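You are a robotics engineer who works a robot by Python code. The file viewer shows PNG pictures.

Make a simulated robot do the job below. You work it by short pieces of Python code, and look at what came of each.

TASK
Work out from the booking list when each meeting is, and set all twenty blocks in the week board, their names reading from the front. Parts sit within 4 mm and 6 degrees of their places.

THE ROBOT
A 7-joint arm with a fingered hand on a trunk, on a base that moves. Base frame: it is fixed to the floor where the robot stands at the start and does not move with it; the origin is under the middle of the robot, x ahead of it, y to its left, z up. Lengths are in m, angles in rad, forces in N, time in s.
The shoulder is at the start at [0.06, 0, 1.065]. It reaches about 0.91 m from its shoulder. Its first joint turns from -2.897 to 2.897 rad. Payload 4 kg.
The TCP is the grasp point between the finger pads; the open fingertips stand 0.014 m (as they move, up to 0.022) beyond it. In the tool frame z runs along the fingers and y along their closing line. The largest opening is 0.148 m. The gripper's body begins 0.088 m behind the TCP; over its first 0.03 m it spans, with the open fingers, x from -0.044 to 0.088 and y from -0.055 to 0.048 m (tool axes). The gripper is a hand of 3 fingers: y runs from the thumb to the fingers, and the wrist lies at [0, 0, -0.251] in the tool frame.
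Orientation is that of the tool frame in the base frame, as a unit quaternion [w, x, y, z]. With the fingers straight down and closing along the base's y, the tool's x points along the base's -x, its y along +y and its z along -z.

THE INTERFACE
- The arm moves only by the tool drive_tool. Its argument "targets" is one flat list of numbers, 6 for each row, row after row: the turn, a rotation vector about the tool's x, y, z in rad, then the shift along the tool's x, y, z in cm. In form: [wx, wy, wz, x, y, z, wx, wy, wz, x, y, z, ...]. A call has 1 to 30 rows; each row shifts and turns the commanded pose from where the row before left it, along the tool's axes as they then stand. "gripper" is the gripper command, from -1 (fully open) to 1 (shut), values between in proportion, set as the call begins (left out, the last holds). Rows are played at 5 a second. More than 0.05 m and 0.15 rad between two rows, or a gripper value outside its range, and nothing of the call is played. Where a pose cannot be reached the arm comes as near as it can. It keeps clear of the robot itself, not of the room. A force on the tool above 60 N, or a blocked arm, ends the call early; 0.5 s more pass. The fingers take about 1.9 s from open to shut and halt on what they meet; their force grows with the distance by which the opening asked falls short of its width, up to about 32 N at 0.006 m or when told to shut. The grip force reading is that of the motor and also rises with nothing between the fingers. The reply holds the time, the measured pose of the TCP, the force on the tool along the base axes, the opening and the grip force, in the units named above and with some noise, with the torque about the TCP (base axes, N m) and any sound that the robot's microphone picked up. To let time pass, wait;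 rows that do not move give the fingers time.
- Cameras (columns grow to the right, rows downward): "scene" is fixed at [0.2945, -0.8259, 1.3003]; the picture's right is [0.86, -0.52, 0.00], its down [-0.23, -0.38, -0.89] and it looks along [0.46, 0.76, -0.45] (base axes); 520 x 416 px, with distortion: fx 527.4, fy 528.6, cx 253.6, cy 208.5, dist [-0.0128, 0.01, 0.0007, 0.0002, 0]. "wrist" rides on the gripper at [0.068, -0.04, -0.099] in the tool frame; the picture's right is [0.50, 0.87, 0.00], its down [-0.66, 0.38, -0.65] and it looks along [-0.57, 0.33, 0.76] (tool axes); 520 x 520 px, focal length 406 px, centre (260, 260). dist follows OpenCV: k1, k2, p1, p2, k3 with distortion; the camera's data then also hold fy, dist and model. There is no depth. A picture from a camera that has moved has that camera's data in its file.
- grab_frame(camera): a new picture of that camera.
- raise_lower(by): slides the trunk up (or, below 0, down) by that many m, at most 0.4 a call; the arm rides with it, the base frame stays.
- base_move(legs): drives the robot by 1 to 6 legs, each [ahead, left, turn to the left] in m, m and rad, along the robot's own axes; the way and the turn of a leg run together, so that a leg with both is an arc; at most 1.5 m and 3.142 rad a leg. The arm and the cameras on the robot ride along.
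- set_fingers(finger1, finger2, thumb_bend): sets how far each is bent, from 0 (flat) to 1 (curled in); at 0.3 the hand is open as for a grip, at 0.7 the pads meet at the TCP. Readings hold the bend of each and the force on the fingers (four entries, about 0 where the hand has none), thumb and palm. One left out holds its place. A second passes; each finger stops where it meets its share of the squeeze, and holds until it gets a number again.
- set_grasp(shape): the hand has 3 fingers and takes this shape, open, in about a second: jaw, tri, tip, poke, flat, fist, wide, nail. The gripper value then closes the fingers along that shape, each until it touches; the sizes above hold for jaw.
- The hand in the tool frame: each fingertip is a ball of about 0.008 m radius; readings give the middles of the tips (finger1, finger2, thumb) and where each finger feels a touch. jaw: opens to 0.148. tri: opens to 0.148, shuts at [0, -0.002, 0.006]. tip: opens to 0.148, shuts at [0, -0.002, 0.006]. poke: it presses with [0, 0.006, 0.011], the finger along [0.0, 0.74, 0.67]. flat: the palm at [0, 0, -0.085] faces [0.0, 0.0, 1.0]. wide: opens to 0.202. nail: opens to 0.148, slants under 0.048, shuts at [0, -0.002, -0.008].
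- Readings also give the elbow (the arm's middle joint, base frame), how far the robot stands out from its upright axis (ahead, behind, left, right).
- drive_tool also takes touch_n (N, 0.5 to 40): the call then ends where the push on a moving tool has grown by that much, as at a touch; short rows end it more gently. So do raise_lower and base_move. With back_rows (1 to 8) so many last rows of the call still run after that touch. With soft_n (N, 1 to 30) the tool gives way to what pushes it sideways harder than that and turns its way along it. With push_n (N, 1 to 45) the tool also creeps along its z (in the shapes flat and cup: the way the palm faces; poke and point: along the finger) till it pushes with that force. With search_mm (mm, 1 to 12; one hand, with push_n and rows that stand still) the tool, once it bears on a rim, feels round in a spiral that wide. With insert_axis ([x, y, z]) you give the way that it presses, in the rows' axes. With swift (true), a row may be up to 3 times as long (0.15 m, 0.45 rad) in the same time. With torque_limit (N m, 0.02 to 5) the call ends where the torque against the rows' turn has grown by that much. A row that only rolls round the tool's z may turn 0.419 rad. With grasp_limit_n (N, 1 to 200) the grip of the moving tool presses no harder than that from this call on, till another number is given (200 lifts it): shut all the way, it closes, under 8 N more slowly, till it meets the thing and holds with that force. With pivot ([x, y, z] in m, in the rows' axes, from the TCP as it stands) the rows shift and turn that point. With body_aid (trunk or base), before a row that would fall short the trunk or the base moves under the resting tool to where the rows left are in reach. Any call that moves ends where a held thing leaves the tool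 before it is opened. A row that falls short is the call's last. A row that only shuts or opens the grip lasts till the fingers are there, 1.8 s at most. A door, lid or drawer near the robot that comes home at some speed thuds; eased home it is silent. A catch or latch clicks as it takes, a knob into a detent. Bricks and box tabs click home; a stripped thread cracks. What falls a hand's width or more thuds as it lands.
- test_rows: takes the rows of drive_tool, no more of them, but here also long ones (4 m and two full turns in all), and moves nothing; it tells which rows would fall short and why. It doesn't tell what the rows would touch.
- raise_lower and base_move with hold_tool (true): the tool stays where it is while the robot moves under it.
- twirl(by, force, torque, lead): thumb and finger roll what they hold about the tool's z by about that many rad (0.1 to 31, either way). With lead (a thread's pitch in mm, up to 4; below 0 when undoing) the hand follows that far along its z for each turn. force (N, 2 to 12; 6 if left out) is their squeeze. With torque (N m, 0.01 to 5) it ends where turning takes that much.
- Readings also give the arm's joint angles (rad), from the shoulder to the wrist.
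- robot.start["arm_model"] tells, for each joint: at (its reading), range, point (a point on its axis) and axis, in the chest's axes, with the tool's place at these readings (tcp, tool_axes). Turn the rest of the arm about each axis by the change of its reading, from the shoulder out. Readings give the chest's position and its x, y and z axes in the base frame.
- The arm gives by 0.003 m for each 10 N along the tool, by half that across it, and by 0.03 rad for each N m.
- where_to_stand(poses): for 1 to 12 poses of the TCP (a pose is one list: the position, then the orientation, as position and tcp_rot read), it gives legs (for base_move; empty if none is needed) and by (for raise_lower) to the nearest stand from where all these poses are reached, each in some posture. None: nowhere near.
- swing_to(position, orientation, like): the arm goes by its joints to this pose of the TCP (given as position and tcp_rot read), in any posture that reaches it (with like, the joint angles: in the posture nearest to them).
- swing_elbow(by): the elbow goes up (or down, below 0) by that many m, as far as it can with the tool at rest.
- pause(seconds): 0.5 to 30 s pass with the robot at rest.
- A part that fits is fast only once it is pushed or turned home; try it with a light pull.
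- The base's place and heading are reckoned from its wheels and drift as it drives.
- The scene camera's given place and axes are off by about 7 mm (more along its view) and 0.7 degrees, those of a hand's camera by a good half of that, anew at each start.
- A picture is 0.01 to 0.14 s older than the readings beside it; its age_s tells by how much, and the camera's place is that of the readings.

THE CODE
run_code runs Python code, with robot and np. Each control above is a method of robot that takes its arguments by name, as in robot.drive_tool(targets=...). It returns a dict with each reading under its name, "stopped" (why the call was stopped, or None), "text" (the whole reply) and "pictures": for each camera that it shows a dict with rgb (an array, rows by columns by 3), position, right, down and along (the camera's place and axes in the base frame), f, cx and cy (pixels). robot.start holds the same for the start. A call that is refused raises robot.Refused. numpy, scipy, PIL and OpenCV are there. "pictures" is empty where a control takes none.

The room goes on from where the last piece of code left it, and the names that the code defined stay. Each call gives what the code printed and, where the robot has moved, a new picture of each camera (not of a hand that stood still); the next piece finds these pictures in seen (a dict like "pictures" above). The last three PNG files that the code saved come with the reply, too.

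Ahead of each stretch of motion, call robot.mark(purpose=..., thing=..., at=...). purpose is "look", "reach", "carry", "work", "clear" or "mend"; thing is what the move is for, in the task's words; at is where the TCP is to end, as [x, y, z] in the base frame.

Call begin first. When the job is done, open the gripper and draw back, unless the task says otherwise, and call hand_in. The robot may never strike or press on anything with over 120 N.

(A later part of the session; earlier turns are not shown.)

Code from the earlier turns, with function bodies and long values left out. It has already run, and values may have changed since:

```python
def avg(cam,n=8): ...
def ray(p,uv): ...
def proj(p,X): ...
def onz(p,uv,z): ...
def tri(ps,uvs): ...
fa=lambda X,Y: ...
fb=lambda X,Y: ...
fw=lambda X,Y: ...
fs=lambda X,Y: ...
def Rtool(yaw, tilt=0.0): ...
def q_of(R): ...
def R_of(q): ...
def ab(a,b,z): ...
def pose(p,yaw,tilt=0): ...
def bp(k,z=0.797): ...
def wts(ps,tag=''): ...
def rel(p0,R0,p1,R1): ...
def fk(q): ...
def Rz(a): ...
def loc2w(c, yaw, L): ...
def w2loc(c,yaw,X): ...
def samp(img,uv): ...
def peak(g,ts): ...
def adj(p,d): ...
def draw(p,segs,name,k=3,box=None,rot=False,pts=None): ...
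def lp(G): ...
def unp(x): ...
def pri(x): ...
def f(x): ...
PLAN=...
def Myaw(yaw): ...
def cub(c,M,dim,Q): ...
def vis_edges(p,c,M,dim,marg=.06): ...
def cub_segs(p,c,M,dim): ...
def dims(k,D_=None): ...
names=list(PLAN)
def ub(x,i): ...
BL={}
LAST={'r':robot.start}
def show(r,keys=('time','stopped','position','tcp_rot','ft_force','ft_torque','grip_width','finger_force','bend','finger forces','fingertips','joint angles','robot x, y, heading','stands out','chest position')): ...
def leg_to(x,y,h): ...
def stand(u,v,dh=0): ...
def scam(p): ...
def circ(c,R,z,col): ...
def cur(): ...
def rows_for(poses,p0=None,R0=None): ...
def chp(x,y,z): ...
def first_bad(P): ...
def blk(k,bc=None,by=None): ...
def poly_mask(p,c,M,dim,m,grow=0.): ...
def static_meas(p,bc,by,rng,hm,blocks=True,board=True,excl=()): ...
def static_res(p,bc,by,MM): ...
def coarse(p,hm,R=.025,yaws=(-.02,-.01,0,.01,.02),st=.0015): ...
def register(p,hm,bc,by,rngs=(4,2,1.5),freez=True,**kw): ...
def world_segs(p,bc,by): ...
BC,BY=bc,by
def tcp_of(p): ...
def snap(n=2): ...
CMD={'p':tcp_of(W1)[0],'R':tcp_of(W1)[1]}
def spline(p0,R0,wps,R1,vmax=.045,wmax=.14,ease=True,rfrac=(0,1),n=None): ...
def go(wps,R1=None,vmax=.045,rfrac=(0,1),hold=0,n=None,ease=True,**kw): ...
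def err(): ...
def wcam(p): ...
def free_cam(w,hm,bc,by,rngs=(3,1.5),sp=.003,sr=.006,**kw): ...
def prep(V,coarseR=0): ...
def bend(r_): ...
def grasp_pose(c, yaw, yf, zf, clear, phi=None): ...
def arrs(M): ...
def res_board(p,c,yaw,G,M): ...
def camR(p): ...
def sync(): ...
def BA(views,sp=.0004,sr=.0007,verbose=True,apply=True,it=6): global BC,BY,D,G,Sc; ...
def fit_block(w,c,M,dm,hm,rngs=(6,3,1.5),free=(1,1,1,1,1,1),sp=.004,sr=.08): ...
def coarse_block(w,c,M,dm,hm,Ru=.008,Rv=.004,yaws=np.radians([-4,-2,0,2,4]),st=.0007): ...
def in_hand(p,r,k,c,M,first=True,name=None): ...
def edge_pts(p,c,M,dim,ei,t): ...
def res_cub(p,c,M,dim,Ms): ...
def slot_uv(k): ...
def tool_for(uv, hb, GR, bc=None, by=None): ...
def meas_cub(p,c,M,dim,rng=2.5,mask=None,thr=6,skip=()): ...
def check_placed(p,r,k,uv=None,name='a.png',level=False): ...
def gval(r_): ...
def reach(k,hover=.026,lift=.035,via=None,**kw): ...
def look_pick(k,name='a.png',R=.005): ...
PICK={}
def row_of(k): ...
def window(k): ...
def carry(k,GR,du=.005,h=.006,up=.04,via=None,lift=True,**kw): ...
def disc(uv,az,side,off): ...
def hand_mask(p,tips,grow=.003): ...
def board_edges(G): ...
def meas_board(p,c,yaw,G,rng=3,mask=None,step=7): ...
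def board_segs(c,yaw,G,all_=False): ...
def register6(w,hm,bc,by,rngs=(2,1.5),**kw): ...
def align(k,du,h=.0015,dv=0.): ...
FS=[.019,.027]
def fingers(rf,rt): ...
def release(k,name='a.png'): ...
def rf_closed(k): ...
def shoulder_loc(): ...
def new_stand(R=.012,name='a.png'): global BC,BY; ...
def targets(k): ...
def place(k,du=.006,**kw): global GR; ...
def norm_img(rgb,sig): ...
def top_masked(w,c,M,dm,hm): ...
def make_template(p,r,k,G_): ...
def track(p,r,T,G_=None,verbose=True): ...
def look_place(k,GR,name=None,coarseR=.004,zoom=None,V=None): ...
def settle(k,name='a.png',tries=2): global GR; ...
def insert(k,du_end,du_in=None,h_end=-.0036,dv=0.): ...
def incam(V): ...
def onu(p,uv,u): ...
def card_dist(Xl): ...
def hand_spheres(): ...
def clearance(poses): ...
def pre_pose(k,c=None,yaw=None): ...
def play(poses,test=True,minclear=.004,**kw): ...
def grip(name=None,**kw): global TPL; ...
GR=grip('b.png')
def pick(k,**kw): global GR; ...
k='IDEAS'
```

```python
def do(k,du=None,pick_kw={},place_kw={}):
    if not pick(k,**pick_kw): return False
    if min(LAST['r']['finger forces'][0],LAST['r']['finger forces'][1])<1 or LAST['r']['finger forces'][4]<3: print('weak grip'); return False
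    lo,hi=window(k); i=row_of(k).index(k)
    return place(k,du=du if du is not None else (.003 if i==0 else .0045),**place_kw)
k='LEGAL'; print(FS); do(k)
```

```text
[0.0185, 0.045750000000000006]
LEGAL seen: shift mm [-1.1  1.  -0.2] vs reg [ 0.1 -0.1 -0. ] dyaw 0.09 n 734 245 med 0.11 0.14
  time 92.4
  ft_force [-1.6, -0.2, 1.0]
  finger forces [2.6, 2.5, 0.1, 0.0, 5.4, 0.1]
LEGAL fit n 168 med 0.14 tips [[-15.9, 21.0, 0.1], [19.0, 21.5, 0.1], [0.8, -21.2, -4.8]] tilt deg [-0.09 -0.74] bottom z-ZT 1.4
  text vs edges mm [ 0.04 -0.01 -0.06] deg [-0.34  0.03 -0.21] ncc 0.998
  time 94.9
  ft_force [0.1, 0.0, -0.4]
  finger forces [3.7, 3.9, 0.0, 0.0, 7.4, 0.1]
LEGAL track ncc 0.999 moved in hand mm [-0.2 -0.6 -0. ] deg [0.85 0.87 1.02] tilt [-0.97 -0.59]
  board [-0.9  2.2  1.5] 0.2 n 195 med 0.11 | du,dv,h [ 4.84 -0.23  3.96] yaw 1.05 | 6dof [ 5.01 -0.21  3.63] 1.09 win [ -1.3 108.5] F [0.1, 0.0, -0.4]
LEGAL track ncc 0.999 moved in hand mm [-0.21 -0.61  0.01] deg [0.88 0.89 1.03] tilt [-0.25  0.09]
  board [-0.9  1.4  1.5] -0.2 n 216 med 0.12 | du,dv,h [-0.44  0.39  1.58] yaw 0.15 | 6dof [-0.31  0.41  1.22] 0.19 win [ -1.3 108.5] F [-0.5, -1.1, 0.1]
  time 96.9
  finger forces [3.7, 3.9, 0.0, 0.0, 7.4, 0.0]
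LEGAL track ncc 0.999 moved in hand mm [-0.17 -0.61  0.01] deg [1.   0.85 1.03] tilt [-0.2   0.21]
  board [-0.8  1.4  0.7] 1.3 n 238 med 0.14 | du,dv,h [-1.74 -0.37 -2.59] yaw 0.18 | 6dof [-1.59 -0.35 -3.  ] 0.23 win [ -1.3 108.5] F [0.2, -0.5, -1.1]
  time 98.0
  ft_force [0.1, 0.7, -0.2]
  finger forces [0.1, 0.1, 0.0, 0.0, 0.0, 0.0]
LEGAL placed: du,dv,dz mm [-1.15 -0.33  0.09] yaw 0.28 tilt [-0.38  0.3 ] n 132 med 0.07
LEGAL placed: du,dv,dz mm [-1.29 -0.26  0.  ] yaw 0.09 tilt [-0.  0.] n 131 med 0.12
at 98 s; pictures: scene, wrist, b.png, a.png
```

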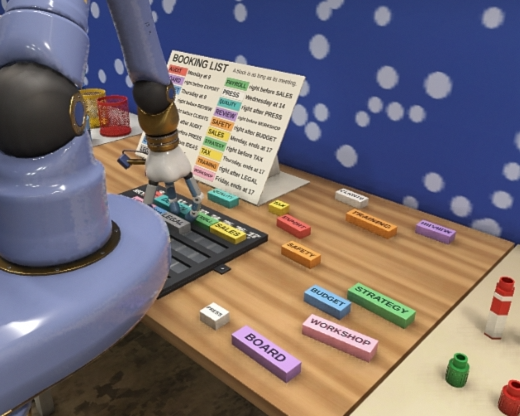

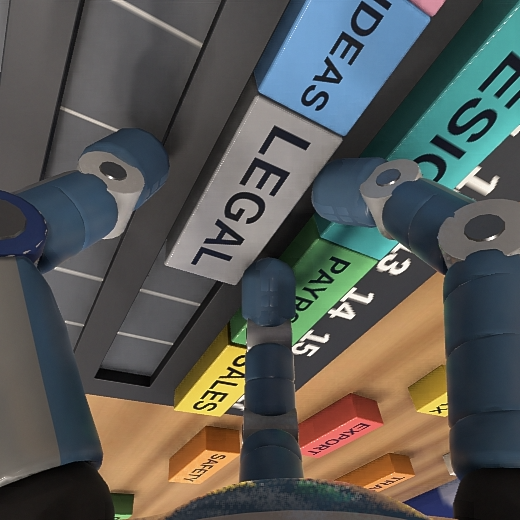

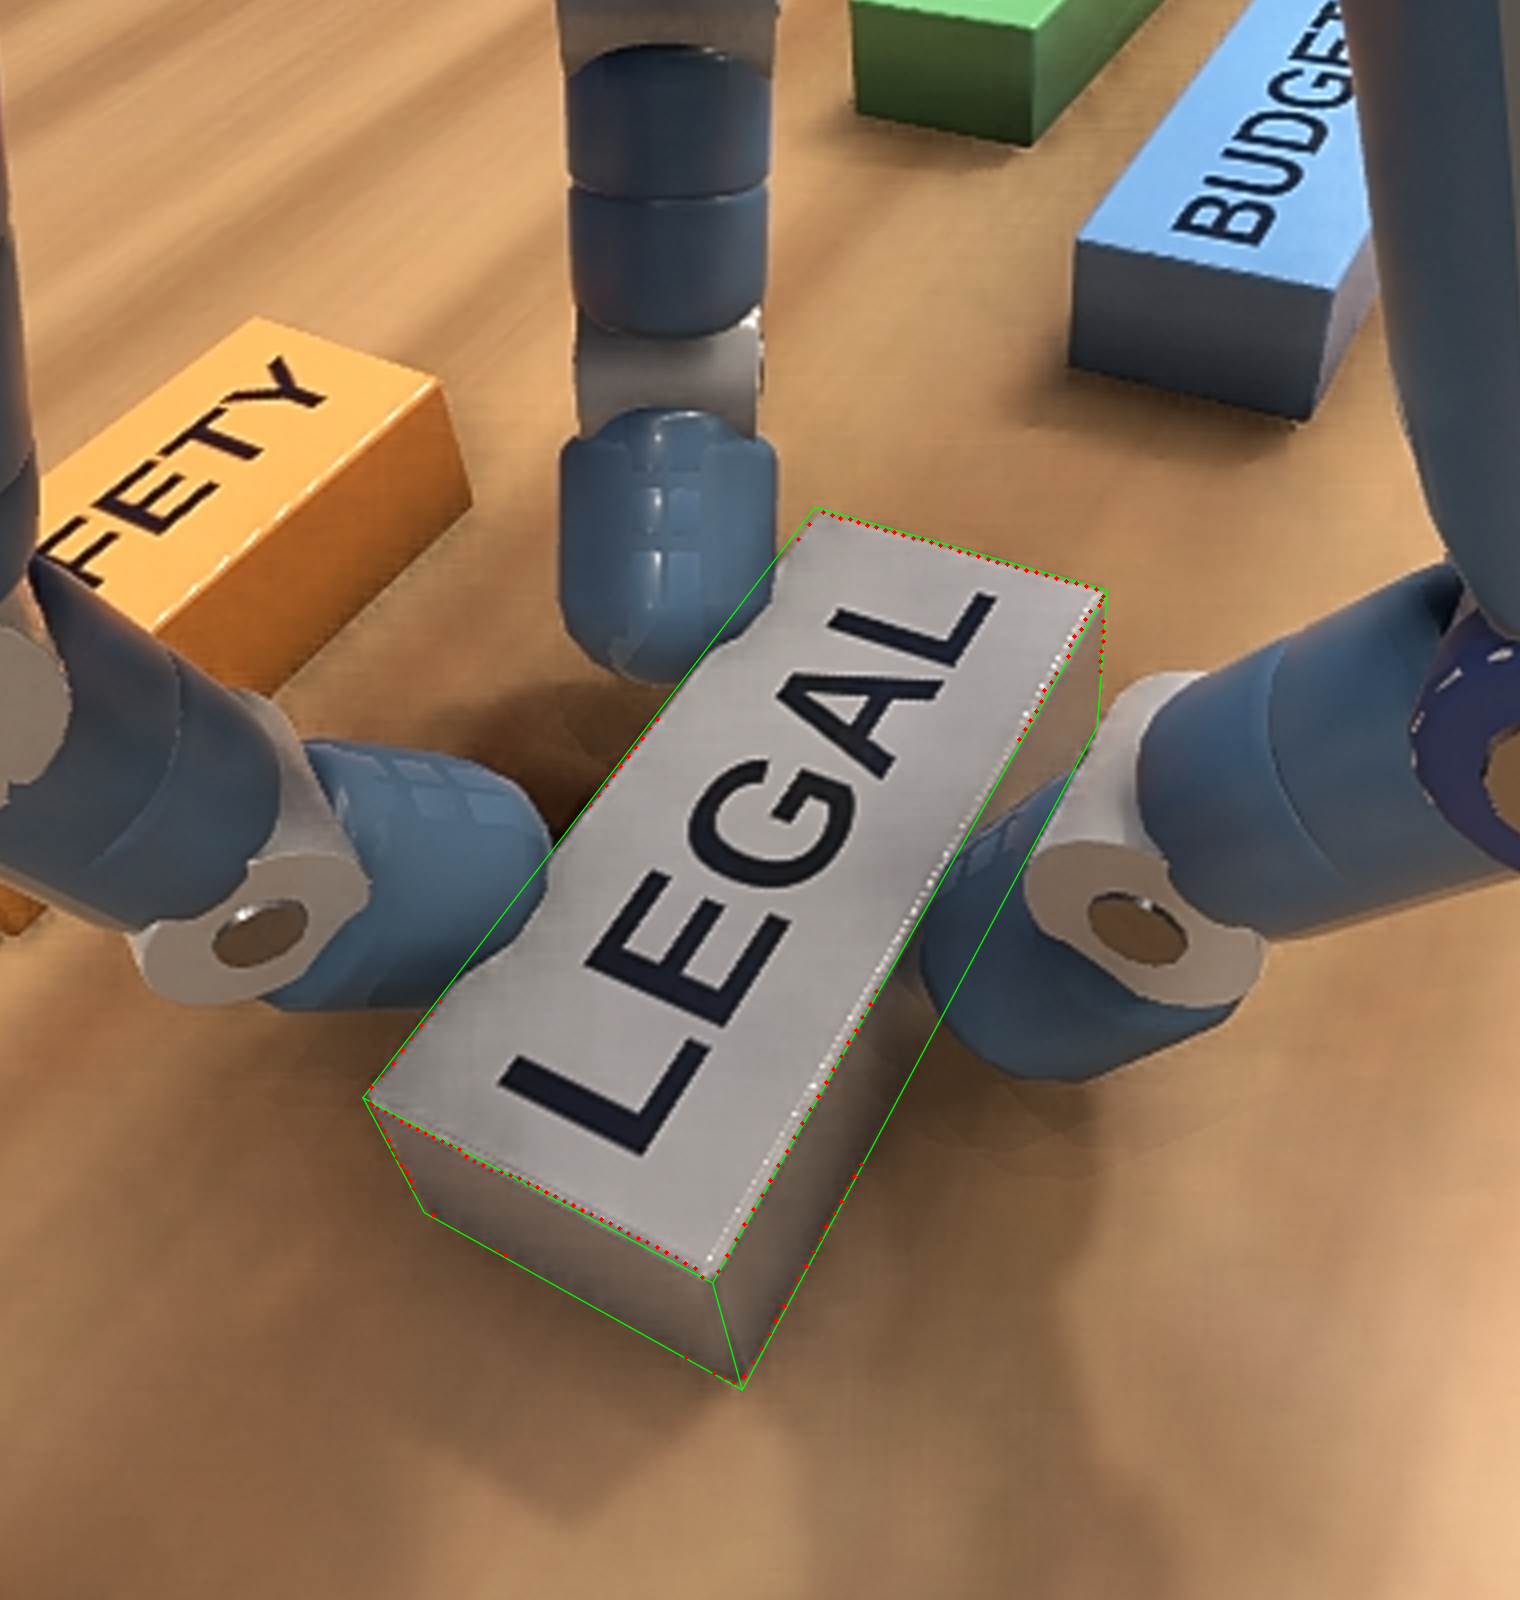

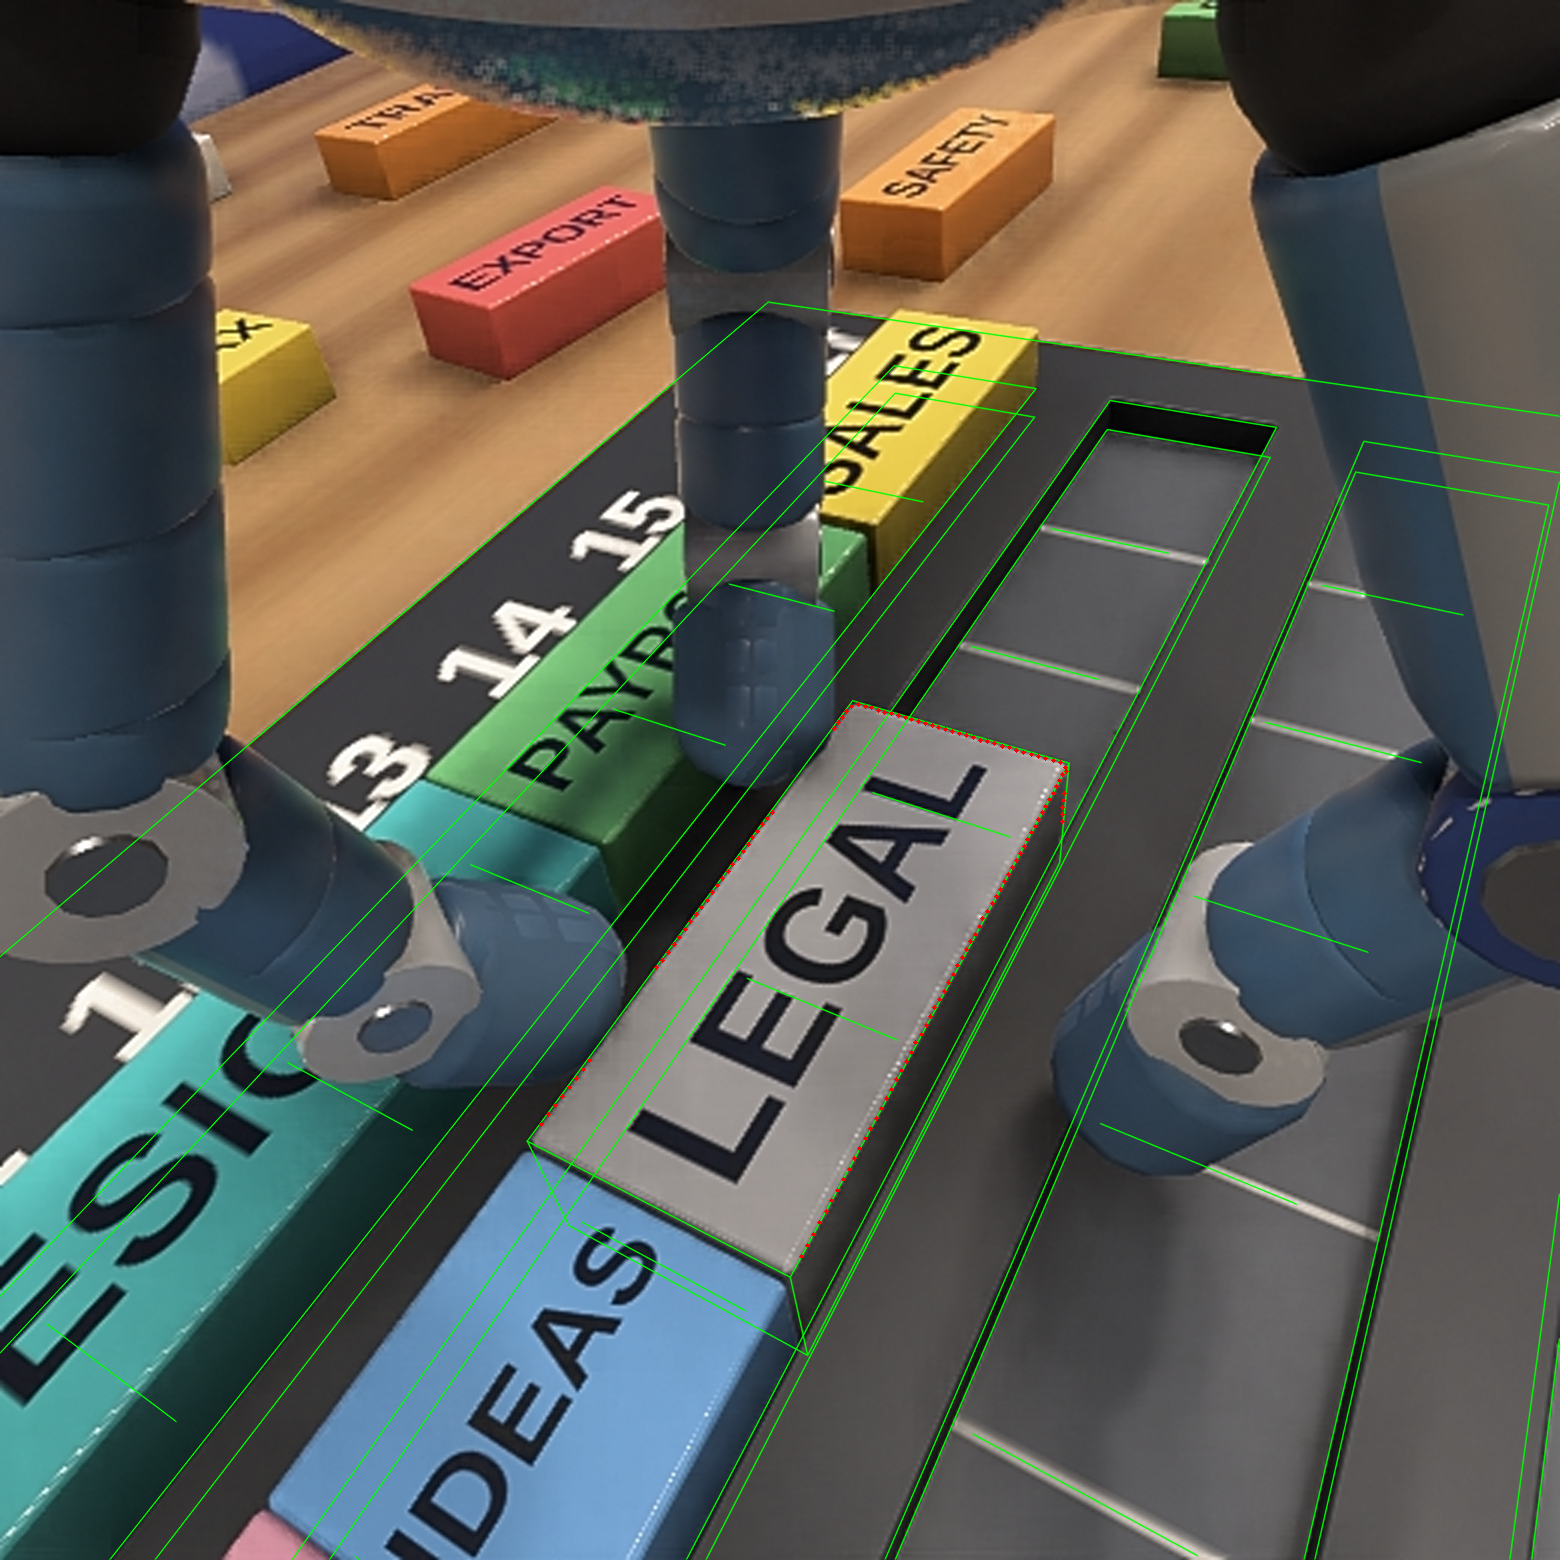

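```python
def pick(k,**kw):
    global GR
    r=reach(k,**kw)
    if r['stopped']: return False
    if PLAN[k][2]==1: fingers(.0135,.046)
    look_pick(k,name=None)
    if np.linalg.norm(PICK['c']-blk(k)[0])>.005 or abs(PICK['yaw']-BY-BL[k][2])>.05: print('pick doubtful'); return False
    GR=grip(); return GR is not None
def place(k,du=.006,coarseR=.005,**kw):
    global GR
    r=carry(k,GR,du=du,**kw)
    if r['stopped']: return False
    GR=look_place(k,GR,coarseR=coarseR); return settle(k,name=None)
_tg=targets
def targets(k):
    a,b,last=_tg(k); return (a,max(a,-.0004),True) if last else (a,b,False)
k='TRAINING'; print(targets(k)); do(k,du=.004)
```

```text
(np.float64(-0.0007575027586308875), -0.0004, True)
TRAINING seen: shift mm [-1.   1.   1.7] vs reg [-0.1  0.2  0.3] dyaw 0.09 n 383 240 med 0.20 0.18
  time 103.5
  ft_force [0.6, -0.4, 0.9]
  finger forces [3.3, 3.1, 0.0, 0.0, 6.7, 0.0]
TRAINING fit n 236 med 0.14 tips [[-17.9, 21.3, 0.6], [18.0, 21.0, 0.4], [0.3, -19.8, -5.3]] tilt deg [-0.14 -0.45] bottom z-ZT 1.6
  text vs edges mm [ 0.    0.06 -0.13] deg [-0.41 -0.06  0.09] ncc 0.999
  time 106.5
  ft_force [0.4, -0.2, 0.1]
  finger forces [4.2, 4.1, 0.0, 0.0, 8.2, 0.1]
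TRAINING track ncc 0.999 moved in hand mm [-0.11 -0.2   0.28] deg [1.5  1.12 0.27] tilt [-1.08  0.36]
  board [ 0.1  0.1 -0.1] 1.7 n 138 med 0.09 | du,dv,h [3.18 1.11 1.69] yaw -0.31 | 6dof [3.23 1.18 1.48] -0.25 win [-2.   0.5] F [0.4, -0.2, 0.1]
TRAINING track ncc 0.999 moved in hand mm [-0.11 -0.21  0.28] deg [1.53 1.27 0.28] tilt [-0.15 -0.06]
  board [0.3 1.4 0.3] 0.4 n 117 med 0.09 | du,dv,h [-0.3   0.68  1.56] yaw 0.30 | 6dof [-0.16  0.67  1.14] 0.43 win [-2.   0.5] F [0.6, -0.5, -0.6]
  time 108.4
  finger forces [4.1, 4.1, 0.1, 0.0, 8.2, 0.1]
TRAINING track ncc 0.999 moved in hand mm [-0.11 -0.21  0.28] deg [1.55 1.26 0.28] tilt [-0.16 -0.01]
  board [0.  0.2 0.5] 0.6 n 131 med 0.08 | du,dv,h [-0.79 -0.13 -3.38] yaw 0.26 | 6dof [-0.66 -0.14 -3.74] 0.38 win [-2.   0.5] F [-0.2, 0.2, -0.7]
  time 109.5
  ft_force [0.0, 0.2, -0.6]
  finger forces [0.1, 0.1, 0.0, 0.0, 0.0, 0.0]
TRAINING placed: du,dv,dz mm [-0.89 -0.74  0.33] yaw 0.17 tilt [-0.51  0.25] n 136 med 0.06
TRAINING placed: du,dv,dz mm [-1.13 -0.55  0.  ] yaw -0.08 tilt [0. 0.] n 154 med 0.16
at 110 s; pictures: scene, wrist
```

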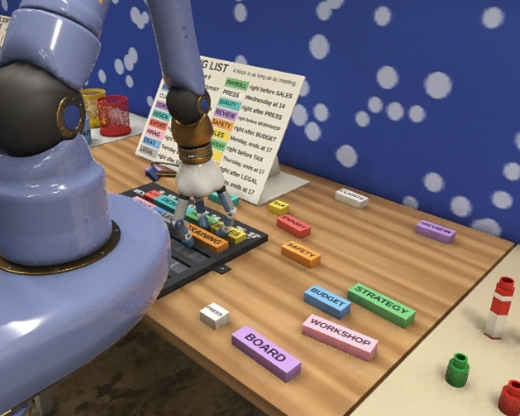

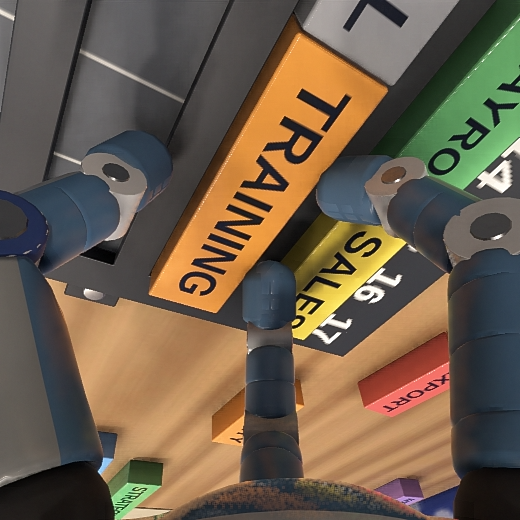

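```python
def lift(dz=.04):
    sync(); return go([CMD['p']+[0,0,dz]],vmax=.016)
def drive(u,v,R=.012):
    leg=stand(u,v); r=robot.base_move(legs=[leg]); LAST['r']=r; show(r,('time','stopped','robot x, y, heading','stands out')); new_stand(R,name=None); return r
_carry=carry
def carry(k,GR,h=.008,up=.038,**kw): return _carry(k,GR,h=h,up=up,**kw)
lift(); k='BOARD'; robot.mark(purpose='reach',thing=k+' block',at=pre_pose(k)[0].tolist()); drive(.03,-.365)
```

```text
time 112.5
  stopped None
  robot x, y, heading [0.196, -0.0873, 0.274]
  stands out [0.427, 0.34, 0.322, 0.326]
stand shift mm [ 1.6 -2.4 -0.2] mrad -1.0 1086 0.18
shoulder (array([ 0.0307, -0.3652]), np.float64(0.0034125732880608273))
at 112 s; pictures: scene, wrist
```

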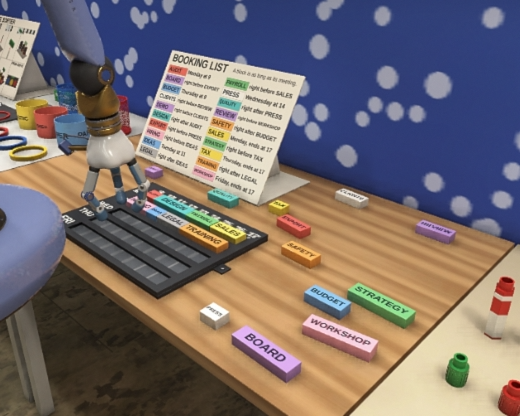

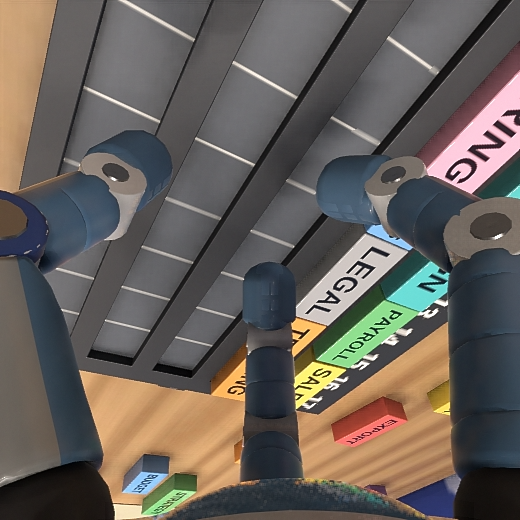

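```python
do('BOARD',pick_kw=dict(lift=0))
```

```text
BOARD seen: shift mm [-0.   1.5  0.8] vs reg [ 0. -0. -0.] dyaw 0.02 n 471 261 med 0.16 0.13
  time 117.9
  ft_force [0.1, -0.4, -0.7]
  finger forces [3.5, 3.8, 0.1, 0.1, 7.5, 0.0]
BOARD fit n 243 med 0.14 tips [[-18.2, 20.4, -0.6], [19.5, 22.0, -0.5], [0.5, -20.7, -5.7]] tilt deg [0.49 0.26] bottom z-ZT 0.7
  text vs edges mm [ 0.08  0.08 -0.12] deg [-0.16  0.02  0.  ] ncc 0.998
  time 121.4
  ft_force [0.0, -0.9, 0.1]
  finger forces [4.5, 4.4, 0.0, 0.1, 8.8, 0.1]
BOARD track ncc 0.999 moved in hand mm [ 0.14 -0.6   0.14] deg [1.41 0.92 0.1 ] tilt [-0.74 -0.06]
  board [-0.3  1.6  1.3] 0.9 n 223 med 0.13 | du,dv,h [3.45 2.43 6.88] yaw -0.25 | 6dof [3.63 2.48 6.5 ] -0.26 win [ -0.5 180.5] F [0.0, -0.9, 0.1]
BOARD track ncc 0.999 moved in hand mm [ 0.13 -0.61  0.14] deg [1.42 0.92 0.1 ] tilt [-0.07  0.07]
  board [-0.3  1.5  1.2] 0.8 n 200 med 0.12 | du,dv,h [0.76 0.43 2.53] yaw -0.24 | 6dof [0.87 0.5  2.29] -0.26 win [ -0.5 180.5] F [0.1, -0.2, 0.1]
  time 123.2
  finger forces [4.8, 4.4, 0.0, 0.0, 9.3, 0.0]
BOARD track ncc 0.999 moved in hand mm [ 0.15 -0.6   0.16] deg [ 1.57  0.97 -0.08] tilt [-0.08  0.03]
  board [-1.6  1.6  0.2] 0.8 n 194 med 0.13 | du,dv,h [ 0.16 -0.36 -3.33] yaw 0.03 | 6dof [ 0.49 -0.41 -4.04] 0.09 win [ -0.5 180.5] F [0.1, -0.4, -0.8]
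  time 124.5
  ft_force [-0.1, 0.5, 0.4]
  finger forces [0.1, 0.0, 0.0, 0.1, 0.0, 0.0]
BOARD placed: du,dv,dz mm [-0.49 -0.73  0.62] yaw 0.05 tilt [-0.12  0.07] n 175 med 0.07
BOARD placed: du,dv,dz mm [-0.25 -0.45  0.  ] yaw -0.05 tilt [0. 0.] n 180 med 0.27
at 124 s; pictures: scene, wrist
```

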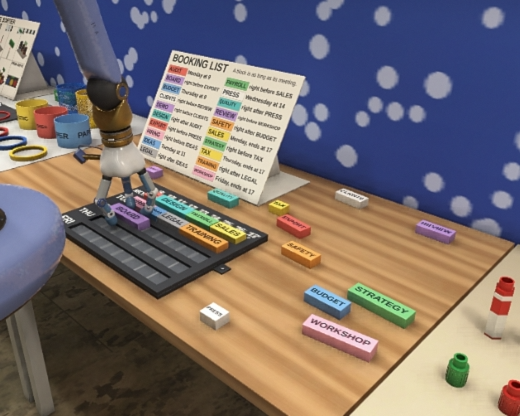

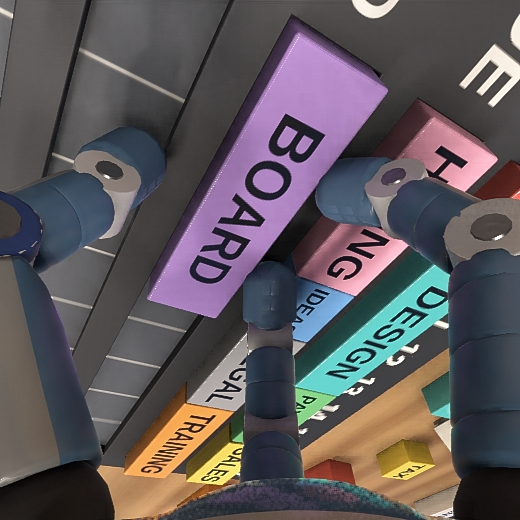

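```python
do('EXPORT',pick_kw=dict(lift=.042))
```

```text
EXPORT seen: shift mm [-1.   1.6  1. ] vs reg [-0.  -0.1 -0.1] dyaw 0.08 n 446 254 med 0.19 0.20
  time 129.8
  ft_force [0.6, 0.5, 1.9]
  finger forces [3.1, 3.4, 0.0, 0.0, 6.5, 0.0]
EXPORT fit n 207 med 0.18 tips [[-17.9, 20.6, -0.4], [19.6, 20.3, -0.1], [-0.9, -21.5, -5.6]] tilt deg [ 0.06 -0.13] bottom z-ZT 0.6
  text vs edges mm [ 0.07 -0.01 -0.08] deg [-0.08 -0.01 -0.06] ncc 0.999
  time 132.4
  ft_force [-0.2, -0.2, 0.5]
  finger forces [4.2, 4.5, 0.1, 0.0, 8.8, 0.1]
EXPORT track ncc 0.999 moved in hand mm [-0.13 -0.27 -0.06] deg [ 0.8  -0.39 -0.31] tilt [ 0.56 -1.08]
  board [-0.7  1.3  0.5] 1.8 n 188 med 0.11 | du,dv,h [ 5.92 -0.98  7.41] yaw -0.39 | 6dof [ 5.95 -0.9   7.42] -0.42 win [ -0.9 108.5] F [-0.2, -0.2, 0.5]
EXPORT track ncc 0.999 moved in hand mm [-0.13 -0.28 -0.05] deg [ 0.8  -0.38 -0.3 ] tilt [-0.12  0.31]
  board [-0.5  1.9  0.5] -0.5 n 213 med 0.16 | du,dv,h [0.33 0.53 1.78] yaw 0.12 | 6dof [0.42 0.49 1.42] 0.19 win [ -0.9 108.5] F [0.5, -0.2, 0.4]
  time 134.7
  finger forces [4.2, 4.6, 0.0, 0.1, 8.8, 0.0]
EXPORT track ncc 0.999 moved in hand mm [-0.13 -0.28 -0.06] deg [ 0.84 -0.37 -0.3 ] tilt [-0.14  0.22]
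  board [-0.4 -0.1 -0.7] 0.2 n 218 med 0.20 | du,dv,h [-0.5  -0.44 -2.98] yaw 0.13 | 6dof [-0.42 -0.47 -3.35] 0.19 win [ -0.9 108.5] F [0.2, -0.2, -0.5]
  time 135.7
  ft_force [0.0, 0.0, -0.5]
  finger forces [0.1, 0.0, 0.1, 0.0, 0.0, 0.0]
EXPORT placed: du,dv,dz mm [-0.11 -0.67  0.41] yaw 0.17 tilt [-0.14  0.11] n 158 med 0.10
EXPORT placed: du,dv,dz mm [ 0.14 -0.46  0.  ] yaw 0.06 tilt [0. 0.] n 162 med 0.17
at 136 s; pictures: scene, wrist
```

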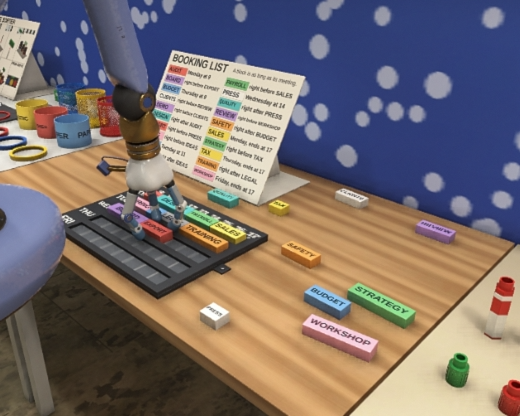

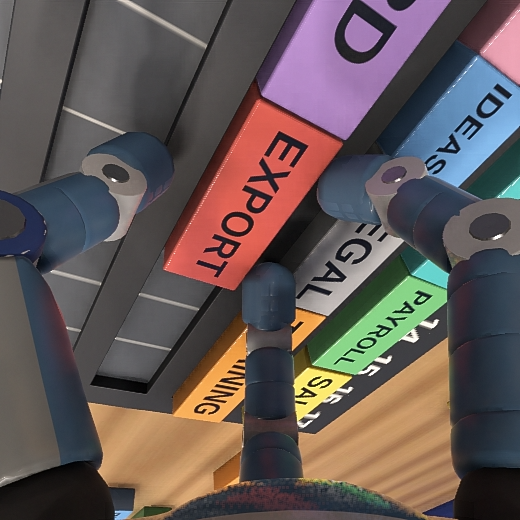

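```python
def targets(k):
    a,b,last=_tg(k)
    return (a,max(a,-.0004),True) if last else (a,[-.0003,-.0008,-.0014,0][row_of(k).index(k)],False)
do('PRESS',pick_kw=dict(lift=.04))
```

```text
PRESS seen: shift mm [-0.6  1.1  1.5] vs reg [-0.2  0.2  0.7] dyaw -0.01 n 558 186 med 0.16 0.08
  time 141.8
  ft_force [-0.6, -0.4, 1.6]
  finger forces [3.7, 3.1, 0.0, 0.0, 7.0, 0.0]
PRESS fit n 129 med 0.07 tips [[-11.9, 19.8, 0.7], [11.4, 19.9, 0.8], [-0.3, -21.4, -4.4]] tilt deg [1.09 0.21] bottom z-ZT -0.7
  text vs edges mm [-0.28 -0.34  0.84] deg [0.24 1.25 0.05] ncc 0.995
  using text
  time 144.2
  ft_force [0.0, 1.3, 0.2]
  finger forces [4.2, 3.4, 0.0, 0.1, 7.7, 0.1]
PRESS track ncc 0.996 moved in hand mm [-0.1  -0.24  0.1 ] deg [ 0.04 -0.88 -0.11] tilt [ 0.82 -1.56]
  board [-0.5  0.3  0.7] 2.3 n 186 med 0.15 | du,dv,h [6.71 1.1  6.71] yaw -0.24 | 6dof [6.84 1.15 6.4 ] -0.22 win [-0.5 72.5] F [0.0, 1.3, 0.2]
PRESS track ncc 0.996 moved in hand mm [-0.01 -0.19 -0.03] deg [-0.14 -1.04 -0.22] tilt [ 0.47 -0.3 ]
  board [-1.4  1.2  1.3] 1.0 n 181 med 0.12 | du,dv,h [ 0.39 -0.28  2.37] yaw -0.02 | 6dof [ 0.53 -0.15  2.15] -0.07 win [-0.5 72.5] F [-0.1, -0.5, 0.2]
  time 146.3
  finger forces [4.3, 3.5, 0.1, 0.1, 7.7, 0.0]
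PRESS track ncc 0.997 moved in hand mm [-0.09 -0.24  0.1 ] deg [ 0.02 -0.89 -0.12] tilt [ 0.41 -0.16]
  board [-0.   1.5  0.5] 0.3 n 171 med 0.12 | du,dv,h [-1.02 -0.13 -3.69] yaw 0.19 | 6dof [-0.9   0.03 -3.84] 0.11 win [-0.5 72.5] F [0.6, -0.1, -0.9]
  time 147.5
  ft_force [-0.5, 0.6, -0.1]
  finger forces [0.0, 0.1, 0.1, 0.1, 0.0, 0.0]
PRESS placed: du,dv,dz mm [-0.6  -0.78  0.06] yaw 0.50 tilt [-0.27  0.66] n 94 med 0.06
PRESS placed: du,dv,dz mm [-0.62 -0.72  0.  ] yaw 0.26 tilt [0. 0.] n 94 med 0.13
at 147 s; pictures: scene, wrist
```

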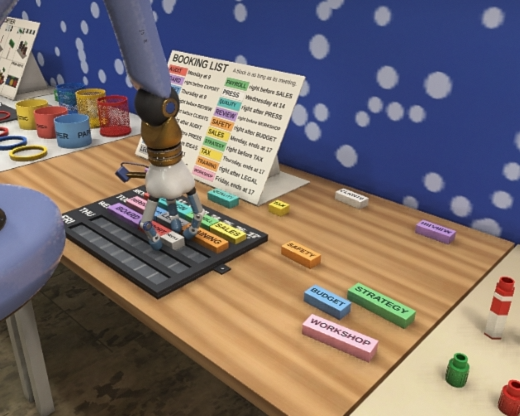

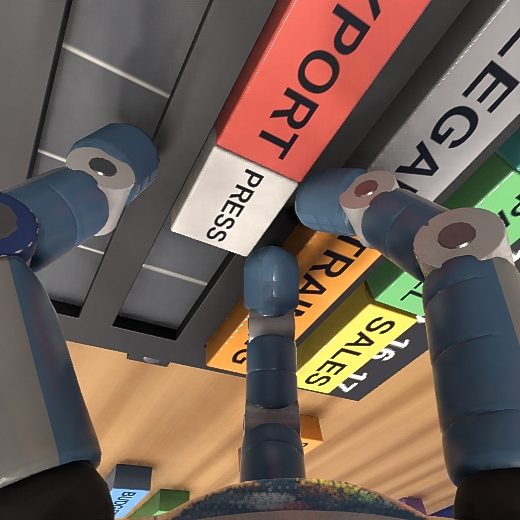

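```python
def targets(k):
    a,b,last=_tg(k); lo,hi=window(k)
    if last: a=min(a,hi-.0012); return a,max(a,-.0005),True
    return a,[-.0003,-.0008,-.0014,0][row_of(k).index(k)],False
k='QUALITY'; print(targets(k),window(k)); do(k,du=.004,pick_kw=dict(lift=.042))
```

```text
(np.float64(-0.0007438814284460376), -0.0005, True) (np.float64(-0.0013035543898869822), np.float64(0.0004561185715539623))
QUALITY seen: shift mm [-1.3  1.1  0.4] vs reg [0.  0.  0.1] dyaw 0.17 n 386 262 med 0.16 0.12
  time 152.0
  ft_force [-0.6, 0.0, -0.2]
  finger forces [3.0, 2.6, 0.0, 0.0, 5.2, 0.0]
QUALITY fit n 213 med 0.11 tips [[-16.1, 21.3, 1.8], [17.0, 21.6, 1.6], [-0.2, -20.6, -4.4]] tilt deg [ 0.33 -0.99] bottom z-ZT 0.6
  text vs edges mm [ 0.01 -0.03  0.15] deg [-0.25  0.26 -0.  ] ncc 0.998
  time 154.7
  ft_force [0.4, -0.5, 0.1]
  finger forces [3.6, 3.7, 0.1, 0.0, 7.1, 0.0]
QUALITY track ncc 0.998 moved in hand mm [ 0.07 -0.   -0.49] deg [-0.08 -2.14 -0.6 ] tilt [ 2.48 -1.58]
  board [-0.8  1.4 -0.4] 1.7 n 93 med 0.08 | du,dv,h [7.45 0.54 8.19] yaw -0.55 | 6dof [7.62 0.59 7.84] -0.62 win [-1.3  0.5] F [0.4, -0.5, 0.1]
QUALITY track ncc 0.998 moved in hand mm [ 0.08  0.   -0.53] deg [-0.11 -2.19 -0.61] tilt [-0.06 -0.09]
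  board [-0.4  1.2  1.1] 2.0 n 93 med 0.10 | du,dv,h [-0.74 -0.02  1.66] yaw 0.29 | 6dof [-0.72 -0.09  1.49] 0.34 win [-1.3  0.5] F [0.3, -0.5, 0.2]
  time 157.1
  finger forces [3.4, 3.2, 0.1, 0.1, 7.8, 0.0]
QUALITY track ncc 0.998 moved in hand mm [ 0.08 -0.21 -0.54] deg [-0.24 -2.31 -0.91] tilt [ 0.05 -0.26]
  board [-0.6  1.   1.1] 3.4 n 104 med 0.10 | du,dv,h [-0.45  0.47 -4.03] yaw -0.02 | 6dof [-0.35  0.49 -4.41] 0.03 win [-1.3  0.5] F [-1.0, -0.9, 0.3]
  time 158.3
  ft_force [-0.4, -0.7, 0.1]
  finger forces [0.1, 0.3, 0.0, 0.0, 0.0, 0.0]
QUALITY placed: du,dv,dz mm [-0.32 -0.45  0.27] yaw -0.19 tilt [-0.18  0.06] n 160 med 0.09
QUALITY placed: du,dv,dz mm [-0.2  -0.31  0.  ] yaw -0.28 tilt [0. 0.] n 162 med 0.13
at 158 s; pictures: scene, wrist
```

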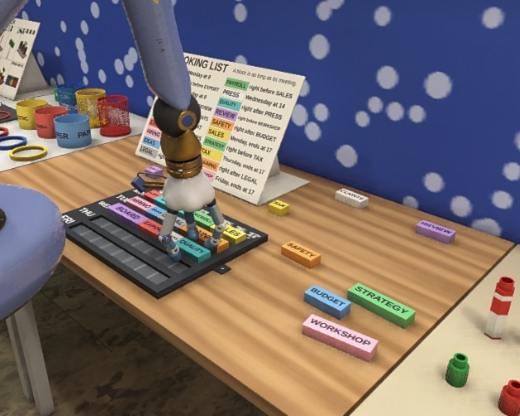

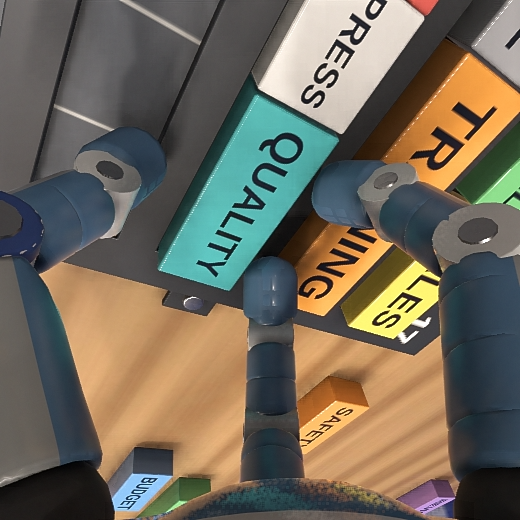

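```python
def room(k):
    a,b=pre_pose(k); S=hand_spheres(); S[S[:,2]>-.013,3]=.0098; X=S[:,:3]@b.T+a; out={}
    for j in names:
        if j!=k:
            c,M,dm=blk(j); q=np.abs((X-c)@M+[0,0,dm[2]/2])-np.array(dm)/2; out[j]=(np.linalg.norm(np.maximum(q,0),axis=1)-S[:,3]).min()
    j=min(out,key=out.get); return j,round(1e3*out[j],1)
for kk in ('BUDGET','SAFETY','STRATEGY','TAX','DEMO','WORKSHOP'): print(kk,room(kk))
if room('BUDGET')[1]>2: do('BUDGET',pick_kw=dict(lift=.04))
```

```text
BUDGET ('WORKSHOP', np.float64(4.4))
SAFETY ('BUDGET', np.float64(81.3))
STRATEGY ('BUDGET', np.float64(19.3))
TAX ('SALES', np.float64(95.8))
DEMO ('AUDIT', np.float64(114.3))
WORKSHOP ('BUDGET', np.float64(11.9))
BUDGET seen: shift mm [-0.2  2.4  0.9] vs reg [-0.   0.   0.1] dyaw 0.12 n 534 280 med 0.13 0.13
  time 163.1
  ft_force [0.1, 0.2, 0.0]
  finger forces [2.9, 2.9, 0.1, 0.0, 5.9, 0.0]
BUDGET fit n 199 med 0.12 tips [[-18.8, 21.1, -0.8], [19.0, 20.8, -0.4], [-1.2, -20.8, -5.4]] tilt deg [0.67 1.29] bottom z-ZT -0.2
  text vs edges mm [ 0.03 -0.13  0.27] deg [-0.14  0.54  0.1 ] ncc 0.999
  time 166.7
  ft_force [0.2, -0.2, -0.9]
  finger forces [4.0, 4.4, 0.0, 0.0, 8.4, 0.0]
BUDGET track ncc 0.999 moved in hand mm [-0.02  0.38  0.36] deg [ 0.95  1.11 -0.04] tilt [-0.9  -0.25]
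  board [0.1 0.4 2.1] 1.6 n 250 med 0.11 | du,dv,h [4.86 1.94 6.08] yaw -0.26 | 6dof [4.87 2.02 6.02] -0.27 win [ -0.5 216.5] F [0.2, -0.2, -0.9]
BUDGET track ncc 0.999 moved in hand mm [-0.03  0.37  0.37] deg [ 0.96  1.12 -0.04] tilt [-0.28  0.03]
  board [0.2 1.2 1.3] 0.3 n 238 med 0.09 | du,dv,h [ 1.45 -0.01  1.99] yaw 0.12 | 6dof [1.48 0.08 1.92] 0.08 win [ -0.5 216.5] F [-1.1, 0.3, -0.8]
  time 169.0
  finger forces [4.0, 4.4, 0.1, 0.1, 8.5, 0.1]
BUDGET track ncc 0.999 moved in hand mm [-0.02  0.37  0.37] deg [ 0.99  1.13 -0.05] tilt [-0.28  0.01]
  board [0.  1.4 1.1] 1.7 n 224 med 0.13 | du,dv,h [-0.41 -0.18 -2.43] yaw 0.11 | 6dof [-0.27 -0.15 -2.76] 0.11 win [ -0.5 216.5] F [0.5, -0.1, 0.3]
  time 169.9
  ft_force [0.0, 0.1, -0.2]
  finger forces [0.0, 0.0, 0.0, 0.0, 0.0, 0.0]
BUDGET placed: du,dv,dz mm [-0.39 -0.64  0.28] yaw 0.04 tilt [0.11 0.18] n 181 med 0.08
BUDGET placed: du,dv,dz mm [-0.15 -0.52  0.  ] yaw 0.07 tilt [0. 0.] n 182 med 0.20
at 170 s; pictures: scene, wrist
```

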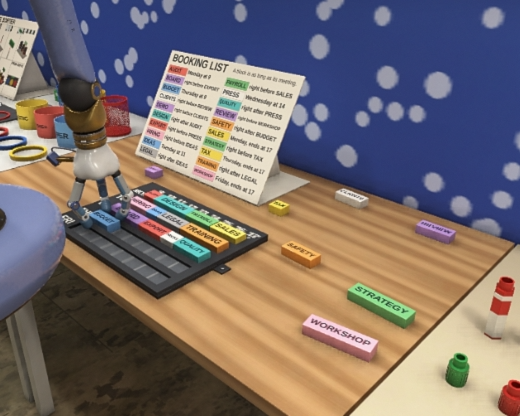

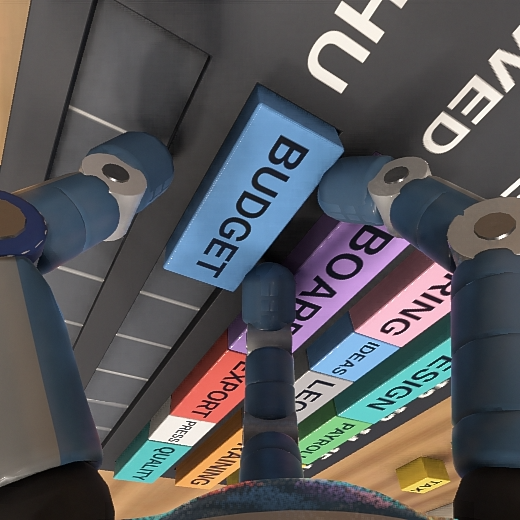

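```python
do('SAFETY',pick_kw=dict(lift=.042))
```

```text
SAFETY seen: shift mm [ 0.2  1.  -0.2] vs reg [ 0.1 -0.  -0.2] dyaw 0.04 n 351 252 med 0.19 0.22
  time 175.3
  ft_force [0.0, -0.5, -0.3]
  finger forces [3.5, 3.0, 0.0, 0.1, 6.6, 0.0]
SAFETY fit n 203 med 0.11 tips [[-18.5, 21.8, -0.0], [18.4, 21.3, -0.4], [0.6, -20.8, -5.4]] tilt deg [-0.16  0.67] bottom z-ZT -0.5
  text vs edges mm [ 0.15  0.03 -0.29] deg [-0.28  0.02 -0.12] ncc 0.999
  time 178.1
  ft_force [0.4, -0.2, -0.3]
  finger forces [4.6, 3.8, 0.0, 0.0, 8.6, 0.0]
SAFETY track ncc 0.999 moved in hand mm [ 0.2  -0.56  0.43] deg [ 1.41  0.9  -0.35] tilt [-0.78 -0.28]
  board [-0.1  0.4 -0.3] 1.5 n 230 med 0.16 | du,dv,h [6.12 0.79 9.15] yaw -0.41 | 6dof [6.24 0.81 8.96] -0.41 win [ -0.8 144.5] F [0.4, -0.2, -0.3]
SAFETY track ncc 0.999 moved in hand mm [ 0.19 -0.57  0.45] deg [ 1.45  0.92 -0.34] tilt [-0.53  0.04]
  board [-2.1  1.7  1.1] 1.2 n 233 med 0.18 | du,dv,h [ 1.49 -1.    2.2 ] yaw 0.08 | 6dof [ 1.6  -1.06  1.71] 0.14 win [ -0.8 144.5] F [-1.3, -0.5, -0.9]
SAFETY track ncc 0.999 moved in hand mm [ 0.19 -0.57  0.44] deg [ 1.46  0.92 -0.34] tilt [0.21 0.01]
  board [-0.2  1.5  0.8] 3.5 n 236 med 0.17 | du,dv,h [-0.39 -0.33  1.85] yaw 0.11 | 6dof [-0.26 -0.38  1.41] 0.17 win [ -0.8 144.5] F [0.2, 0.3, -0.5]
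  time 180.9
  finger forces [4.7, 3.9, 0.0, 0.0, 8.5, 0.1]
SAFETY track ncc 0.999 moved in hand mm [ 0.2  -0.57  0.42] deg [ 1.46  0.91 -0.34] tilt [0.24 0.02]
  board [ 0.4  1.8 -0.6] 0.7 n 234 med 0.16 | du,dv,h [-0.43 -0.23 -3.91] yaw 0.12 | 6dof [-0.31 -0.25 -4.33] 0.18 win [ -0.8 144.5] F [0.0, -0.2, -0.1]
  time 181.9
  ft_force [-0.7, 0.7, 0.0]
  finger forces [0.0, 0.0, 0.0, 0.1, 0.0, 0.1]
SAFETY placed: du,dv,dz mm [-0.66 -0.7   0.27] yaw 0.30 tilt [-0.51  0.36] n 128 med 0.06
SAFETY placed: du,dv,dz mm [-0.72 -0.56  0.  ] yaw 0.11 tilt [-0.  0.] n 128 med 0.14
at 182 s; pictures: scene, wrist
```

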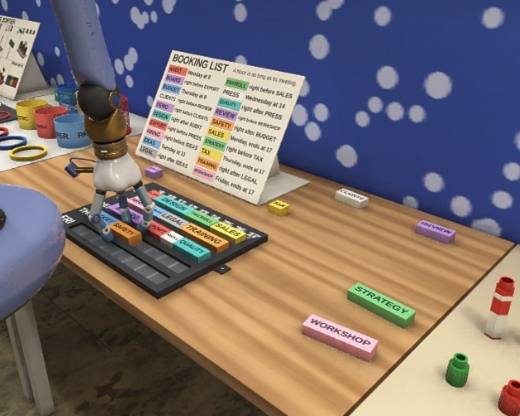

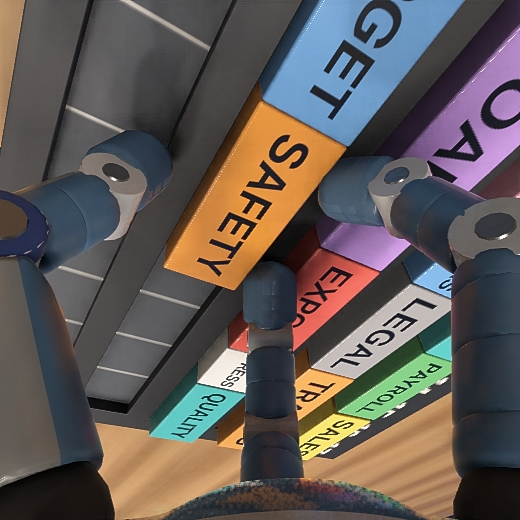

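```python
do('STRATEGY',pick_kw=dict(lift=.042))
```

```text
STRATEGY seen: shift mm [0.8 2.  0.4] vs reg [ 0. -0. -0.] dyaw 0.15 n 232 232 med 0.18 0.18
  time 187.9
  ft_force [-0.3, 0.9, -0.1]
  finger forces [4.3, 3.2, 0.0, 0.1, 7.7, 0.1]
STRATEGY fit n 171 med 0.19 tips [[-20.4, 20.7, -0.8], [16.2, 20.8, -1.7], [-2.5, -20.7, -5.3]] tilt deg [-0.37  1.03] bottom z-ZT 0.7
  text vs edges mm [-2.69  0.03 -0.05] deg [-0.28 -0.39 -0.14] ncc 0.998
  using text
  time 191.3
  ft_force [-0.8, 0.7, 0.0]
  finger forces [4.4, 3.7, 0.0, 0.0, 8.3, 0.0]
STRATEGY track ncc 0.998 moved in hand mm [ 0.05 -0.8   0.2 ] deg [1.74 0.65 0.22] tilt [-0.41  0.02]
  board [-0.3  1.6  0.2] 2.0 n 124 med 0.11 | du,dv,h [ 5.23 -1.45  6.55] yaw 0.13 | 6dof [ 5.33 -1.52  6.18] 0.20 win [-1.4 36.5] F [-0.8, 0.7, 0.0]
STRATEGY track ncc 0.998 moved in hand mm [ 0.05 -0.8   0.21] deg [1.75 0.66 0.22] tilt [-0.34 -0.05]
  board [-0.1  1.5  0.6] 2.2 n 155 med 0.09 | du,dv,h [ 0.23 -0.22  1.8 ] yaw 0.12 | 6dof [ 0.24 -0.17  1.77] 0.16 win [-1.4 36.5] F [1.1, 0.8, 0.0]
  time 193.5
  finger forces [4.4, 3.8, 0.1, 0.0, 8.4, 0.0]
STRATEGY track ncc 0.998 moved in hand mm [ 0.09 -0.81  0.22] deg [1.78 0.63 0.2 ] tilt [-0.29  0.07]
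  board [0.4 1.9 0.3] 0.5 n 147 med 0.10 | du,dv,h [-1.57 -0.25 -3.53] yaw 0.16 | 6dof [-1.42 -0.25 -3.94] 0.25 win [-1.4 36.5] F [-0.8, -2.2, -0.5]
  time 194.4
  ft_force [0.7, -0.6, -0.1]
  finger forces [0.0, 0.1, 0.1, 0.1, 0.0, 0.1]
STRATEGY placed: du,dv,dz mm [-1.34 -0.72  0.07] yaw 0.26 tilt [-0.5   0.26] n 134 med 0.06
STRATEGY placed: du,dv,dz mm [-1.79 -0.66  0.  ] yaw 0.04 tilt [-0.  0.] n 134 med 0.08
at 194 s; pictures: scene, wrist
```

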